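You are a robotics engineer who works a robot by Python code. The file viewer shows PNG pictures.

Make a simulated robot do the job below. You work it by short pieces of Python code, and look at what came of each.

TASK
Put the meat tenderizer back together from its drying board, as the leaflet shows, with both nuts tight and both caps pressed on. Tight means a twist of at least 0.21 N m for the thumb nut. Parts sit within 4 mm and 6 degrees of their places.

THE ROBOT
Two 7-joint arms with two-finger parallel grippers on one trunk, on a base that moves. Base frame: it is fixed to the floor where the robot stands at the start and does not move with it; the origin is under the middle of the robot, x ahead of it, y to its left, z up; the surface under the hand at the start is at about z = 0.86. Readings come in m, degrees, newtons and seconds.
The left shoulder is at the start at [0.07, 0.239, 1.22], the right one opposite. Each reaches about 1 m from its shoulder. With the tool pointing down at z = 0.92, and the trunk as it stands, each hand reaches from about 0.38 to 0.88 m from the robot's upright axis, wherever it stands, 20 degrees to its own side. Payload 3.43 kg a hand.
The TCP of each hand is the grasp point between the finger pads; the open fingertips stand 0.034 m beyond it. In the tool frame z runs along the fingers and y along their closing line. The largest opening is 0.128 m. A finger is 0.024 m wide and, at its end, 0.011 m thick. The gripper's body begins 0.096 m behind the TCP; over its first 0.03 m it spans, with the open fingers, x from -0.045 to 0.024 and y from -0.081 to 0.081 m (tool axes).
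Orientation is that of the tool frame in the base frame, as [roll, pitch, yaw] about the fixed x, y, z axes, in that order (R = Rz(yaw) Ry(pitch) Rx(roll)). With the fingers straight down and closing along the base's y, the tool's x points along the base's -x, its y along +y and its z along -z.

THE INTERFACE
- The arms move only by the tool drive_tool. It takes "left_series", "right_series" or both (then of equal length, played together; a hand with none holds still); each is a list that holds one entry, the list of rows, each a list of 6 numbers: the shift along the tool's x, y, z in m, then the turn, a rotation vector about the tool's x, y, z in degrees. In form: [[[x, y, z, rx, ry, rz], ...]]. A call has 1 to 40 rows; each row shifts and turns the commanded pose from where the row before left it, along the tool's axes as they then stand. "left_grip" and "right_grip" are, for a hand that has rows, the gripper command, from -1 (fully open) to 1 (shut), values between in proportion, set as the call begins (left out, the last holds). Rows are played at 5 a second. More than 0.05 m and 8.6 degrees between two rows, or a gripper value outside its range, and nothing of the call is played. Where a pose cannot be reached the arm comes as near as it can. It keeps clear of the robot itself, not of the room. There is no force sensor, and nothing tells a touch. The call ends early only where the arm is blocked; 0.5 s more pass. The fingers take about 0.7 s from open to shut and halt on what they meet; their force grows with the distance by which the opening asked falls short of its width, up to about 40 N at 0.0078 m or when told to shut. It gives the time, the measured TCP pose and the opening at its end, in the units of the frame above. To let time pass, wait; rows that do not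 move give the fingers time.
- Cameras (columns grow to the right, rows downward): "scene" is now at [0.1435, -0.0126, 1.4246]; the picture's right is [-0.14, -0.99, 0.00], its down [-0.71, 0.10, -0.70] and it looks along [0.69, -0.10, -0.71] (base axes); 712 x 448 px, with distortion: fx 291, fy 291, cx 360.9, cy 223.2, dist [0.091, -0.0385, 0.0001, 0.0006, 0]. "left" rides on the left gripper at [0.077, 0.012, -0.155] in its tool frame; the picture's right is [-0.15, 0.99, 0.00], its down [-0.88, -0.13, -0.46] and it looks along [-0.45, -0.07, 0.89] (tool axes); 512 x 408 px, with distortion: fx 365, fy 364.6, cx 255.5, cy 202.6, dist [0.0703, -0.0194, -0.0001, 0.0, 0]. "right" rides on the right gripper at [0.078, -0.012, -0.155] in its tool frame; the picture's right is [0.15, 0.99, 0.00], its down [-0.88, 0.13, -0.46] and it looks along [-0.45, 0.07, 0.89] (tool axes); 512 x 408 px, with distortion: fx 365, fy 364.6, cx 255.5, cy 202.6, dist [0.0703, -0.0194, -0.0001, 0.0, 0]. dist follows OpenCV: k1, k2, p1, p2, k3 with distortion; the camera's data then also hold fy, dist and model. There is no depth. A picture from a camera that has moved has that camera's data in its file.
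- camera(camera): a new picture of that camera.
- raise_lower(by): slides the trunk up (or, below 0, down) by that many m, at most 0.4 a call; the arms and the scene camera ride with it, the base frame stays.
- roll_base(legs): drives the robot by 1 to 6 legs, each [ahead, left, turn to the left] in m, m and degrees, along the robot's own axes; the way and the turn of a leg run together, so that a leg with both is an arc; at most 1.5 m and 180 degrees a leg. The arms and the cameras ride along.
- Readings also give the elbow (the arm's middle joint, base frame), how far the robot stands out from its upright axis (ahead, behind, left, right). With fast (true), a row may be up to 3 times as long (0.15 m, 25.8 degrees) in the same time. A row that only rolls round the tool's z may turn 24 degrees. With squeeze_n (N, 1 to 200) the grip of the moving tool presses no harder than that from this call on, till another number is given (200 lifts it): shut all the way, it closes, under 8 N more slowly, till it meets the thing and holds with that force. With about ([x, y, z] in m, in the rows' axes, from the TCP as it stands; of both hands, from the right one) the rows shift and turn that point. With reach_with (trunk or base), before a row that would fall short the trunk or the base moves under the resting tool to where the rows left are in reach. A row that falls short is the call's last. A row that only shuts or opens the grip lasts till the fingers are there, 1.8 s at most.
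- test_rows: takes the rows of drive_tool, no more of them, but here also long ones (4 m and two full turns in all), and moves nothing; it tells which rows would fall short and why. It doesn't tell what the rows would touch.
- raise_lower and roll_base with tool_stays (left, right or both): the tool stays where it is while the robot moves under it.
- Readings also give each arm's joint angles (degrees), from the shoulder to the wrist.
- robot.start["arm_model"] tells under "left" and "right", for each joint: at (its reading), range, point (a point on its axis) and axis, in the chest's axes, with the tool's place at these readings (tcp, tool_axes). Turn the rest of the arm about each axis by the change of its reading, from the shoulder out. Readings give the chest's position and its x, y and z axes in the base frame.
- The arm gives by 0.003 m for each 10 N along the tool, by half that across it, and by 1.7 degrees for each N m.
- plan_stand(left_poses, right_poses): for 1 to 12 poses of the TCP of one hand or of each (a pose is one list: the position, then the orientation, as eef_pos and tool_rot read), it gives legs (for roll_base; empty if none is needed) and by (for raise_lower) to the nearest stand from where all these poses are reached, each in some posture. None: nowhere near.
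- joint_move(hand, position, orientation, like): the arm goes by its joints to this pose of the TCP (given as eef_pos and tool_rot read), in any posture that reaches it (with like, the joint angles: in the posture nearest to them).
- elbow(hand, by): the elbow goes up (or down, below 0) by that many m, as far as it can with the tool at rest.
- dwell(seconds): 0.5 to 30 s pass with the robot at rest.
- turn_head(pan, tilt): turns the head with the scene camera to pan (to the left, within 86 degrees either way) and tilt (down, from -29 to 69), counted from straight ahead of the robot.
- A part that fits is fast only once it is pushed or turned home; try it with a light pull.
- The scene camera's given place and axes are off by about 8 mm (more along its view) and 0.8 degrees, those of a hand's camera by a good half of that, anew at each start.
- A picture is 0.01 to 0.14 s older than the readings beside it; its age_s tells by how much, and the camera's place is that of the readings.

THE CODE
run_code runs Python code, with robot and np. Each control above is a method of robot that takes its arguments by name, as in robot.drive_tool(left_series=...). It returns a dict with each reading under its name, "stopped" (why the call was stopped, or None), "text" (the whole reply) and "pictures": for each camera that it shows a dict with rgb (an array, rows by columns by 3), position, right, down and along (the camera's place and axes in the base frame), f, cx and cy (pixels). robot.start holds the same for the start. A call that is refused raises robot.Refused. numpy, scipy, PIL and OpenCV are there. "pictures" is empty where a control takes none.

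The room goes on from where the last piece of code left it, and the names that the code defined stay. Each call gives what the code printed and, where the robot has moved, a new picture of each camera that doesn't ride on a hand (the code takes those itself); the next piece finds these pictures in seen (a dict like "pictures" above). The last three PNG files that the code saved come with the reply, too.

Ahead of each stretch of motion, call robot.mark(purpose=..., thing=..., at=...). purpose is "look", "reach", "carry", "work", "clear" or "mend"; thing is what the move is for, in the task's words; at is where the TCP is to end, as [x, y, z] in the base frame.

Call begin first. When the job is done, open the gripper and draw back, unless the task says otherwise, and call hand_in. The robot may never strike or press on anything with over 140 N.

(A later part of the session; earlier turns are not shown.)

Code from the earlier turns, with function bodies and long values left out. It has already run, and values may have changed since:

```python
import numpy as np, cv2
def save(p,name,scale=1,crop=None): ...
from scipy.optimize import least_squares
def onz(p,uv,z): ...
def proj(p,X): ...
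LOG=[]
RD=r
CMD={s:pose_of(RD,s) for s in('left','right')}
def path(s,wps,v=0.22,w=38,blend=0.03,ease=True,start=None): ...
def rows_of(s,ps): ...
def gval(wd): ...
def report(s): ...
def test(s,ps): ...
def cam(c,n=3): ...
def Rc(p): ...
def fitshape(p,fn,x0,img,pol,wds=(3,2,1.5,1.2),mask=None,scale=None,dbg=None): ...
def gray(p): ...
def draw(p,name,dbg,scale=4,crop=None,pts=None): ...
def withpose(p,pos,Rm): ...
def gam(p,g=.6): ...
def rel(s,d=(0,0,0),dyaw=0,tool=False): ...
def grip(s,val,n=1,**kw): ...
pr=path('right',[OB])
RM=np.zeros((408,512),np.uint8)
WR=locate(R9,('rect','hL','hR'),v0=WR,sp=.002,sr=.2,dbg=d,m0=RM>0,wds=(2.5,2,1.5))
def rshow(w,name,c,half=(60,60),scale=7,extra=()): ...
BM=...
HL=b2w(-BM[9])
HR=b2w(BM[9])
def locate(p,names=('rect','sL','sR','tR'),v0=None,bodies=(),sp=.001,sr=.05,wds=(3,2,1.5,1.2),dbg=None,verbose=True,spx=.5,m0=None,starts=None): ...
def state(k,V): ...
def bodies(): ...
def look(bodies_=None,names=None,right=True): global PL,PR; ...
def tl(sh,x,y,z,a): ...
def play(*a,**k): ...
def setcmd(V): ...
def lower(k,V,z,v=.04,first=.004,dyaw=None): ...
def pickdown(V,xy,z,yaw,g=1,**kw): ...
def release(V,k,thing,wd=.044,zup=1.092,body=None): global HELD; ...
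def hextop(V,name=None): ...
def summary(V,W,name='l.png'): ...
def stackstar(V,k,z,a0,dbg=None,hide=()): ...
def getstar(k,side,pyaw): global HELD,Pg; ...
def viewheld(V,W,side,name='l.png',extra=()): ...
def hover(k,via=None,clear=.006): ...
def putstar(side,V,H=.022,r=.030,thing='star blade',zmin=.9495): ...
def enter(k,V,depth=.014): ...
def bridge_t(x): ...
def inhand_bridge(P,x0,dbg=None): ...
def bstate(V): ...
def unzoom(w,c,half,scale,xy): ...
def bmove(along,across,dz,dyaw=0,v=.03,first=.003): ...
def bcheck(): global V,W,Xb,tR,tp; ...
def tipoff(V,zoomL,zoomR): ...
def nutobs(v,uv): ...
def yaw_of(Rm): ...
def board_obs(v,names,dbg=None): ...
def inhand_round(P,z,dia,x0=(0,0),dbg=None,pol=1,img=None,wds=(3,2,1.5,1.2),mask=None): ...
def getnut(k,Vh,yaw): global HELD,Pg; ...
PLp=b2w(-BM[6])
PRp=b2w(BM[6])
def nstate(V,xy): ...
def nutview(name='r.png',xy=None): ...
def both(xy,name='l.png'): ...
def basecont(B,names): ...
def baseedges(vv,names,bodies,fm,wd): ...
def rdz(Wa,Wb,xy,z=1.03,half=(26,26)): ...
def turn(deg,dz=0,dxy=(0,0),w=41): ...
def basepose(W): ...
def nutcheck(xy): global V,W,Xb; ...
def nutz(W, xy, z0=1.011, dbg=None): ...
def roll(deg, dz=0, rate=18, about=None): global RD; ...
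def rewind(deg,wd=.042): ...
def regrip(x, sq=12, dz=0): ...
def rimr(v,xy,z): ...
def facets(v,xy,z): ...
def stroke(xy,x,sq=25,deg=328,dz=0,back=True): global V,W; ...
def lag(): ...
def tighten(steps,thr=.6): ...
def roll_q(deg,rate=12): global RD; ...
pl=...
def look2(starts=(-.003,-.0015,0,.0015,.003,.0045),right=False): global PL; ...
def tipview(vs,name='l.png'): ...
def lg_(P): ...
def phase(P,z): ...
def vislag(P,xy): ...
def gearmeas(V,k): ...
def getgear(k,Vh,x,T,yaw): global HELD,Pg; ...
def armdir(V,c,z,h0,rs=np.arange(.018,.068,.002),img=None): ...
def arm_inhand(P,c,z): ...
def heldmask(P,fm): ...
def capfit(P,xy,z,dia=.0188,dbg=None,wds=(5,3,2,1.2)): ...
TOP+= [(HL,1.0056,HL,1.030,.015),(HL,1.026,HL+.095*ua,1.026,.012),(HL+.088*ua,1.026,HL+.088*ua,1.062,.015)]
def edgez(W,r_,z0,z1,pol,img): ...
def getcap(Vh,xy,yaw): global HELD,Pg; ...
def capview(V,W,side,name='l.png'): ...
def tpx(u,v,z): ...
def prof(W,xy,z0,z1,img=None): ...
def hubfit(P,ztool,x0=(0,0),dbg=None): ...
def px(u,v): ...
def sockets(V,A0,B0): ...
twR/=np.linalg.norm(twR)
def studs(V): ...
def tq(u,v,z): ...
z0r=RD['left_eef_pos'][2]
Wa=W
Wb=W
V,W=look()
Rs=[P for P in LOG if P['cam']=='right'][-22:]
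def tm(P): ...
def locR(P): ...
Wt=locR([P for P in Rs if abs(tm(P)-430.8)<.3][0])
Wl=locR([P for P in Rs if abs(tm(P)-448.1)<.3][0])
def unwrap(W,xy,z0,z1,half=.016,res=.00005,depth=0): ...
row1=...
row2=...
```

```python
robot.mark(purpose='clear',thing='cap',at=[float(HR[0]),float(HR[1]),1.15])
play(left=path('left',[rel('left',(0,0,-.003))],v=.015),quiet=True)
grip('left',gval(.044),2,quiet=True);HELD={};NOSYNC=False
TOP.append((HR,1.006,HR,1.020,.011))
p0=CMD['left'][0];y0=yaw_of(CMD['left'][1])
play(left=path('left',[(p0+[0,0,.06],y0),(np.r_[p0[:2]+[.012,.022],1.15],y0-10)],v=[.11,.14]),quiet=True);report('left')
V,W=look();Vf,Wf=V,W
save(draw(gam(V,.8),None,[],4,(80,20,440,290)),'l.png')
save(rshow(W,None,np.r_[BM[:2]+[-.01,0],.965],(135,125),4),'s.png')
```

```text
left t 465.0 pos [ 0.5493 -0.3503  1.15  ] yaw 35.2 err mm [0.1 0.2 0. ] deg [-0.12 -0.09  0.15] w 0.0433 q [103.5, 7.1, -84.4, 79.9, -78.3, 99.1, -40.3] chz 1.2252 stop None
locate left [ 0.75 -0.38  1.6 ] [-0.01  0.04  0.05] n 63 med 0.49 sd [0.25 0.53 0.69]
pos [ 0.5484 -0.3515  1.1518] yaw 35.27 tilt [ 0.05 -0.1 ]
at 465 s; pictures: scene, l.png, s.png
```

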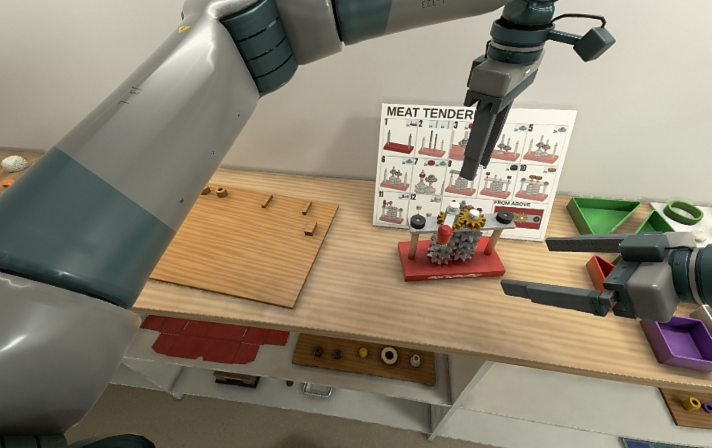

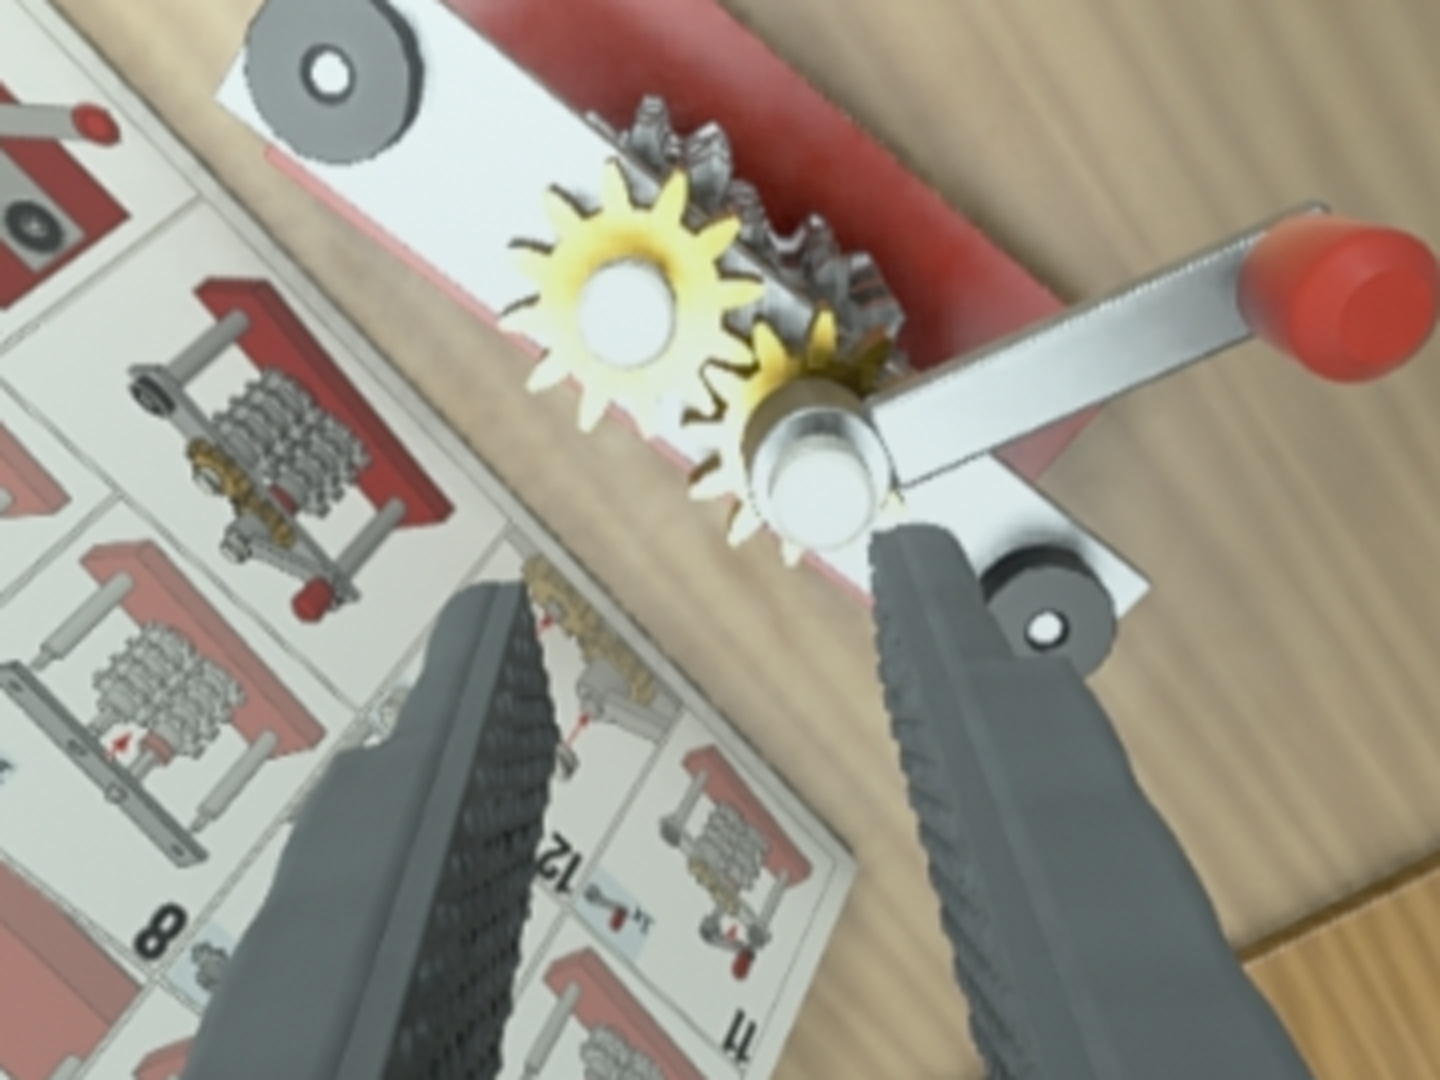

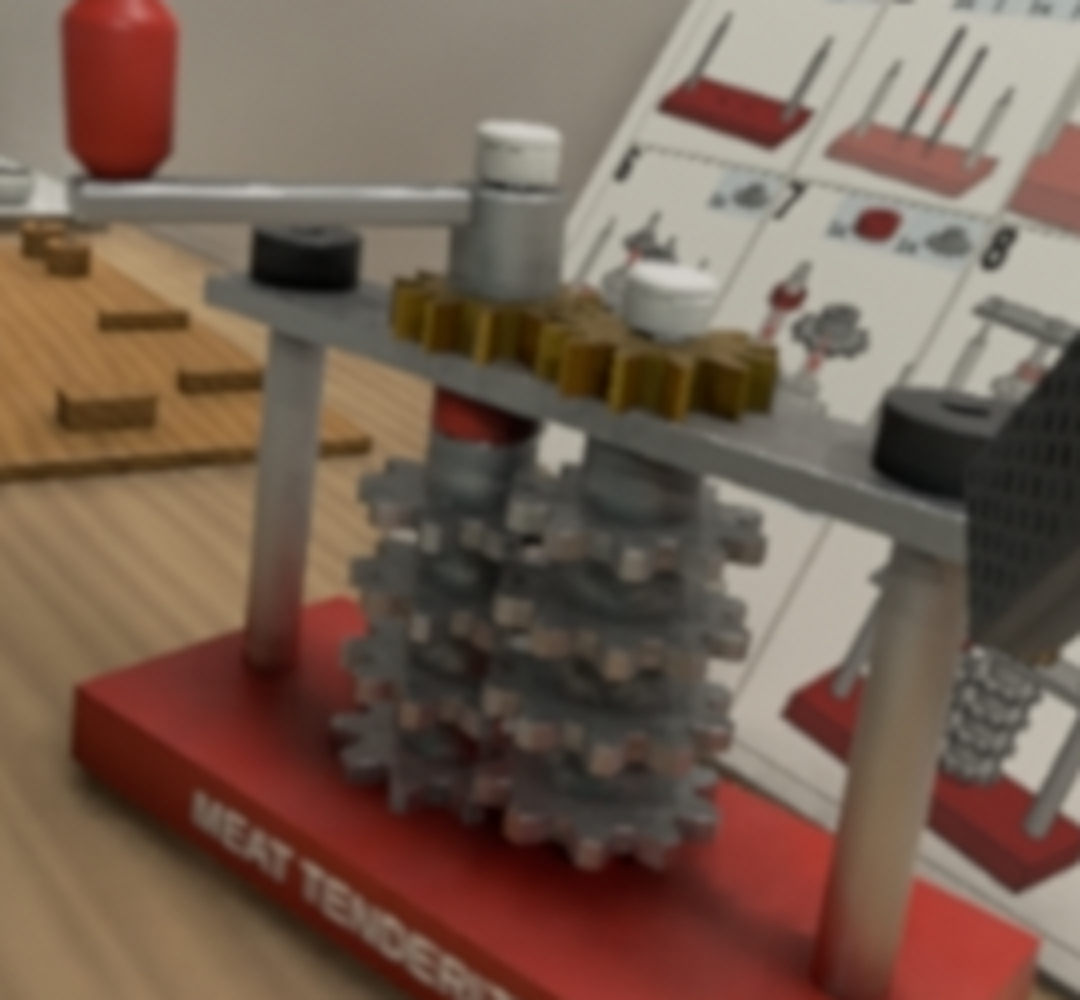

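```python
def fq(u,v,z): return np.ravel(onz(Vf,np.array([[80+u/4-.5,20+v/4-.5]]),z))[:2]
a1,a2=fq(880,404,1.0295),fq(1255,236,1.027);b1,b2=fq(908,484,1.0295),fq(1248,316,1.027)
print('arm heading',np.degrees(np.arctan2(*(a2-a1)[::-1])),np.degrees(np.arctan2(*(b2-b1)[::-1])),'target 139.4')
cR=fq(627,317,1.019);cL=fq(823,495,1.043);print('cap centres off mm',(cR-HR)*1e3,(cL-HL)*1e3)
tR_=np.array([fq(*q,1.0056) for q in [(611,160),(682,171),(735,222),(761,291),(584,431),(530,389),(549,190)]]);s=least_squares(lambda y:np.linalg.norm(tR_-y[:2],axis=1)-y[2],[*HR,.026]);print('right teeth',(np.degrees(np.arctan2(*(tR_-s.x[:2]).T[::-1]))%30).round(1),'target',94.4%30)
tL_=np.array([fq(*q,1.0056) for q in [(761,322),(826,312),(690,493),(733,545),(791,564),(684,429)]]);s=least_squares(lambda y:np.linalg.norm(tL_-y[:2],axis=1)-y[2],[*HL,.026]);print('left teeth',(np.degrees(np.arctan2(*(tL_-s.x[:2]).T[::-1]))%30).round(1),'target',79.4%30)
out=np.array([(r_,(lambda zs,g:zs[g.argmax()])(*edgez(Wf,r_,1.018,1.034,1,gray(Wf)))) for r_ in np.arange(.02,.09,.01)]);print('sag',np.degrees(np.arctan(np.polyfit(out[:,0],out[:,1],1)[0])),out[:,1])
print('nut tops',nutz(Wf,PLp,1.0077),nutz(Wf,PRp,1.0077),'base',basepose(Wf))
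save(np.hstack([unwrap(Wf,HL,1.024,1.048,depth=.0096),unwrap(Wf,HR,1.000,1.024,depth=.0096)[:480]]),'l.png')
pl,Rl=CMD['left'];pr,Rr=CMD['right'];print(pr,RD['right_eef_pos'])
wl=[(np.array([.56,-.10,1.15]),yaw_of(Rl))];psl=path('left',wl,v=.2);test('left',psl)
psr=path('right',[(pr+np.array([-.04,-.06,.05]),Rr)],v=.0878/(np.linalg.norm(wl[0][0]-pl)/.2));test('right',psr);print(len(psl),len(psr))
```

```text
arm heading 140.75819245839173 143.74291780509463 target 139.4
cap centres off mm [-0.0875  0.3237] [-0.9698 -0.3168]
right teeth [2.7 3.6 3.9 3.3 5.3 5.4 1.4] target 4.400000000000006
left teeth [20.1 22.1 19.6 21.3 20.  19.9] target 19.400000000000006
sag -2.556150078584075 [1.0299 1.0295 1.0293 1.0288 1.0282 1.0277 1.0274]
nut tops (np.float64(1006.63), 0.2) (np.float64(1007.92), 0.09) base (array([-0.18,  0.03, -0.04]), array([ 9.8,  7.2, -6.5]))
Traceback (most recent call last):
  File "code149", line 10, in <module>
    save(np.hstack([unwrap(Wf,HL,1.024,1.048,depth=.0096),unwrap(Wf,HR,1.000,1.024,depth=.0096)[:480]]),'l.png')
         ~~~~~~~~~^^^^^^^^^^^^^^^^^^^^^^^^^^^^^^^^^^^^^^^^^^^^^^^^^^^^^^^^^^^^^^^^^^^^^^^^^^^^^^^^^^^^^
ValueError: all the input array dimensions except for the concatenation axis must match exactly, but along dimension 0, the array at index 0 has size 481 and the array at index 1 has size 480
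at 465 s; pictures: none, as the robot has not moved
```

```python
d=[]
def armfit(V,side):
    def sh(y):
        u=np.array([np.cos(np.radians(y[0])),np.sin(np.radians(y[0]))]);n=np.array([-u[1],u[0]]);rs=np.arange(.04,.070,.002) if side<0 else np.arange(.02,.07,.002)
        X=np.c_[HL[0]+rs*u[0]+side*y[1]*n[0],HL[1]+rs*u[1]+side*y[1]*n[1],1.0312-.045*rs];return X,np.tile(np.r_[-side*u,0],(len(rs),1))
    return fitshape(V,sh,[141,.008],V['f32'][...,2],-1,wds=(3,2,1.2),scale=[1,1e-3],dbg=d)
print(armfit(Vf,1),armfit(Vf,-1))
kn=fq(1378,317,1.057);print('knob heading',np.degrees(np.arctan2(*(kn-HL)[::-1])),np.linalg.norm(kn-HL))
a=unwrap(Wf,HL,1.024,1.048,depth=.0096)[:480];b=unwrap(Wf,HR,1.000,1.024,depth=.0096)[:480]
save(np.hstack([a,b]),'l.png');save(draw(gam(Vf,.8),None,d,7,(270,55,445,170)),'s.png')
pl,Rl=CMD['left'];pr,Rr=CMD['right'];print(pr,RD['right_eef_pos'])
wl=[(np.array([.56,-.10,1.15]),yaw_of(Rl))];psl=path('left',wl,v=.2);test('left',psl)
psr=path('right',[(pr+np.array([-.04,-.06,.05]),Rr)],v=.0878/(np.linalg.norm(wl[0][0]-pl)/.2));test('right',psr);print(len(psl),len(psr))
```

```text
(array([140.9471,   0.0082]), 0.07420510456072235, np.float64(1.0)) (array([141.0251,   0.0079]), 0.036752076062674284, np.float64(1.0))
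knob heading 138.64839527718775 0.09226105141386706
[ 0.3845 -0.4079  1.0343] [0.382, -0.4083, 1.0349]
every row is in reach
right hand would fall short: row 6, 7 (row 6: joint 3, 7 at its end (1 is at the shoulder); short by 0.006 m and 0.0 degrees; another posture of the arm reaches the last pose; with reach_with the robot looks for a place from which the rows are in reach)
8 8
at 465 s; pictures: scene, l.png, s.png
```

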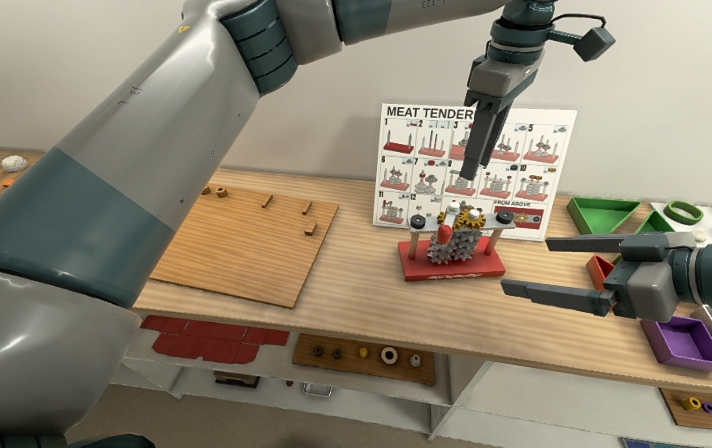

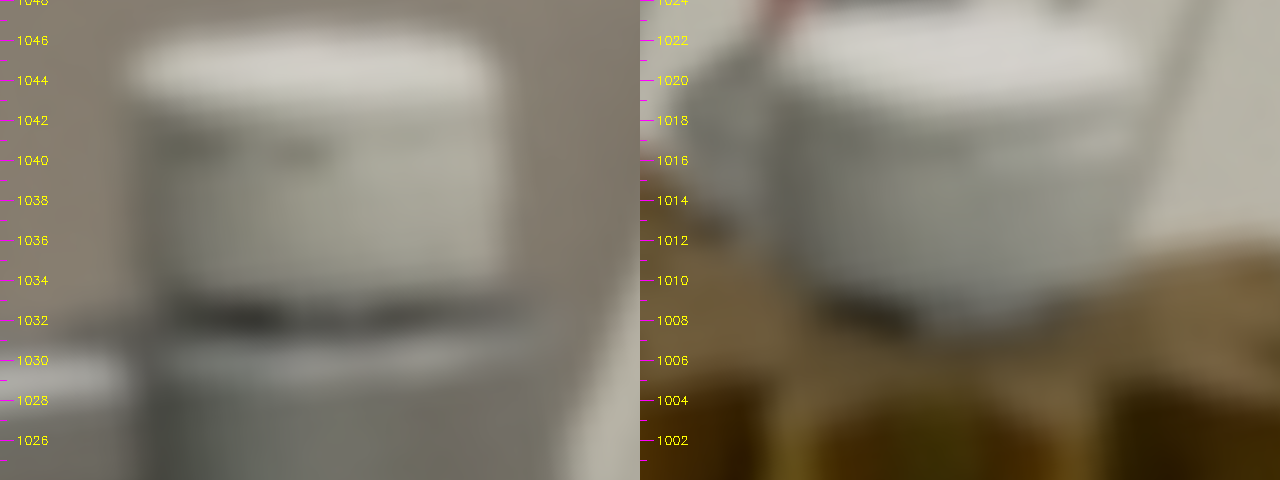

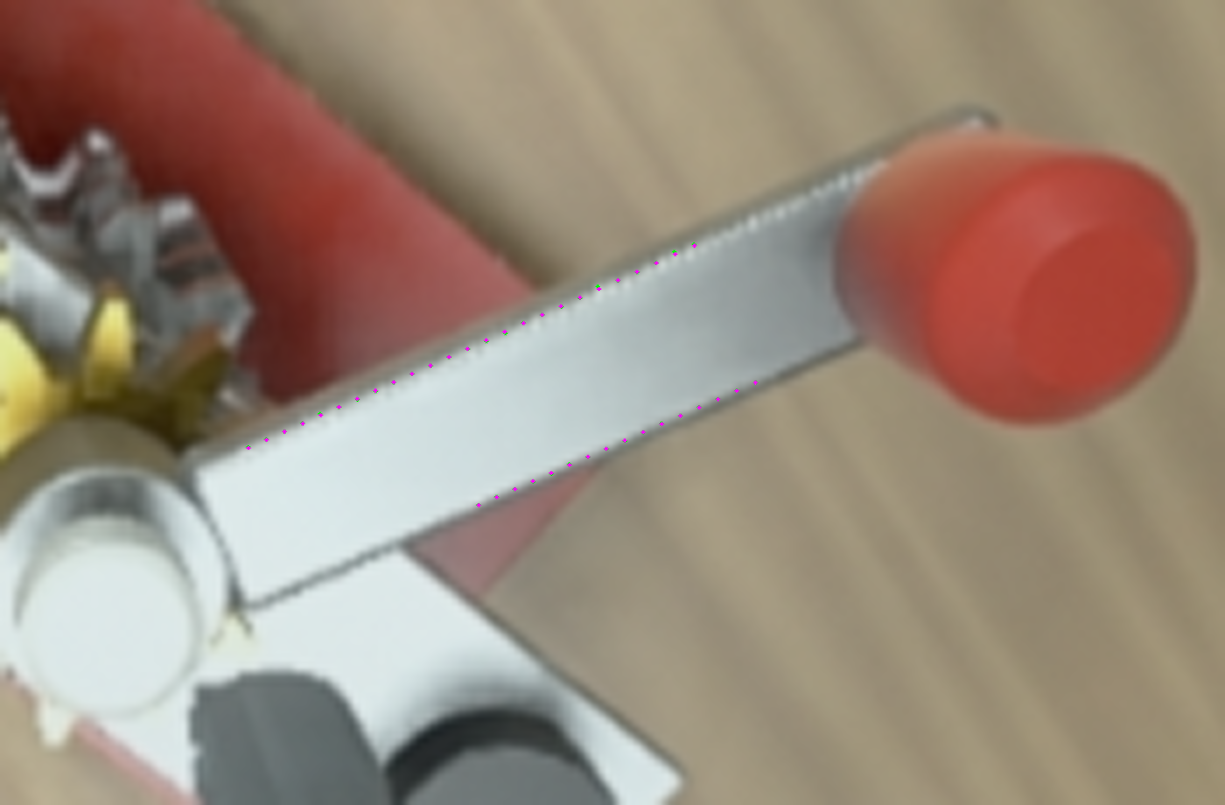

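```python
ok_=None
for dd in ([-.04,-.07,0.0],[-.03,-.07,.02],[-.02,-.075,.02],[0,-.08,.02],[-.03,-.04,.03]):
    dd=np.array(dd);q=path('right',[(pr+dd,Rr)],v=np.linalg.norm(dd)/(np.linalg.norm(wl[0][0]-pl)/.2))
    txt=robot.test_rows(right_series=[rows_of('right',q)])['text'];print(dd,txt[:60])
    if 'every row' in txt and len(q)==len(psl): ok_=q;break
robot.mark(purpose='clear',thing='meat tenderizer',at=[.56,-.10,1.15])
play(left=psl,right=ok_,lg=-1) if ok_ else play(left=psl,lg=-1)
S=cam('scene');save(cv2.resize(S['rgb'][90:320,95:600],None,fx=3,fy=3,interpolation=cv2.INTER_CUBIC),'s.png')
```

```text
[-0.04 -0.07  0.  ] right hand would fall short: row 7 (row 7: joint 3, 7 at its
[-0.03 -0.07  0.02] right hand would fall short: row 5, 6, 7 (row 5: joint 7 at 
[-0.02  -0.075  0.02 ] right hand would fall short: row 5, 6, 7 (row 5: joint 7 at 
[ 0.   -0.08  0.02] right hand would fall short: row 6, 7 (row 6: joint 3, 7 at 
[-0.03 -0.04  0.03] every row is in reach
left t 467.7 pos [ 0.5596 -0.0982  1.1503] yaw 35.1 err mm [-0.4  1.8  0.3] deg [0.08 0.06 0.05] w 0.128 q [103.7, 40.1, -80.3, 118.1, -71.9, 101.0, -34.1] chz 1.2263 stop None
right t 467.7 pos [ 0.3523 -0.4489  1.0657] yaw 24.8 err mm [-2.2 -1.   1.4] deg [ 0.14 -0.15 -0.13] w 0.1281 q [117.9, 76.6, -122.1, 137.8, -95.1, 34.0, -172.5] chz 1.2263 stop None
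at 468 s; pictures: scene, s.png
```

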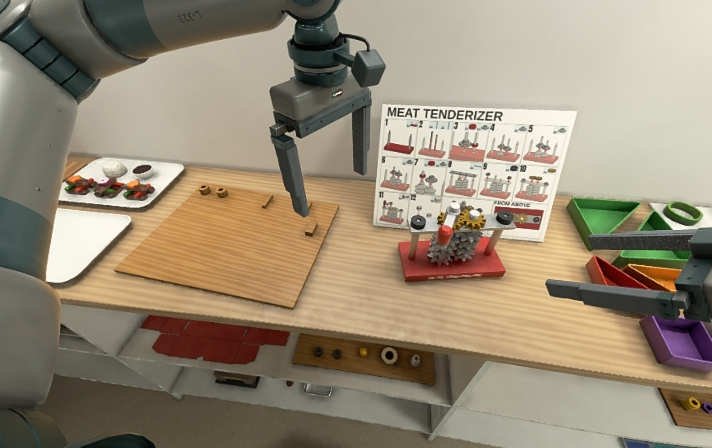

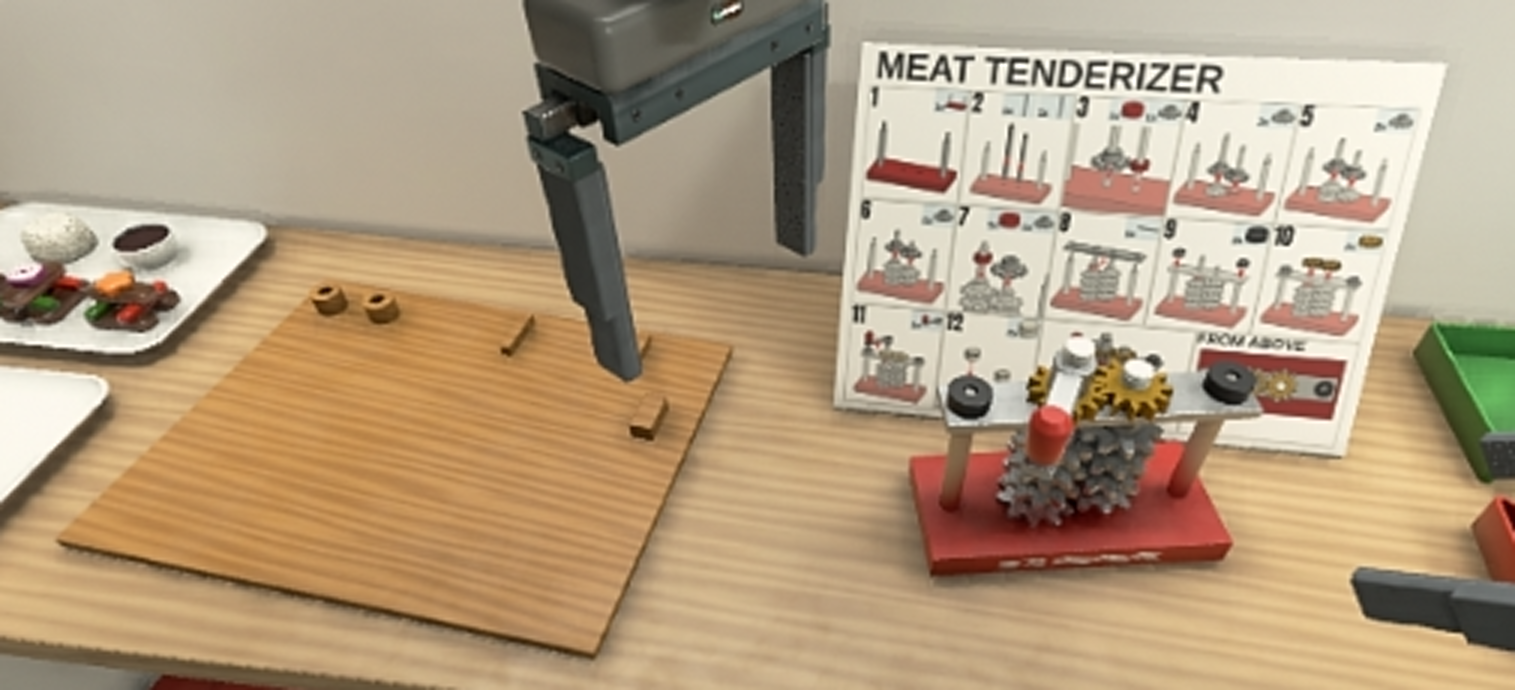

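Request:
hand_in()

```text
Handed in.
```

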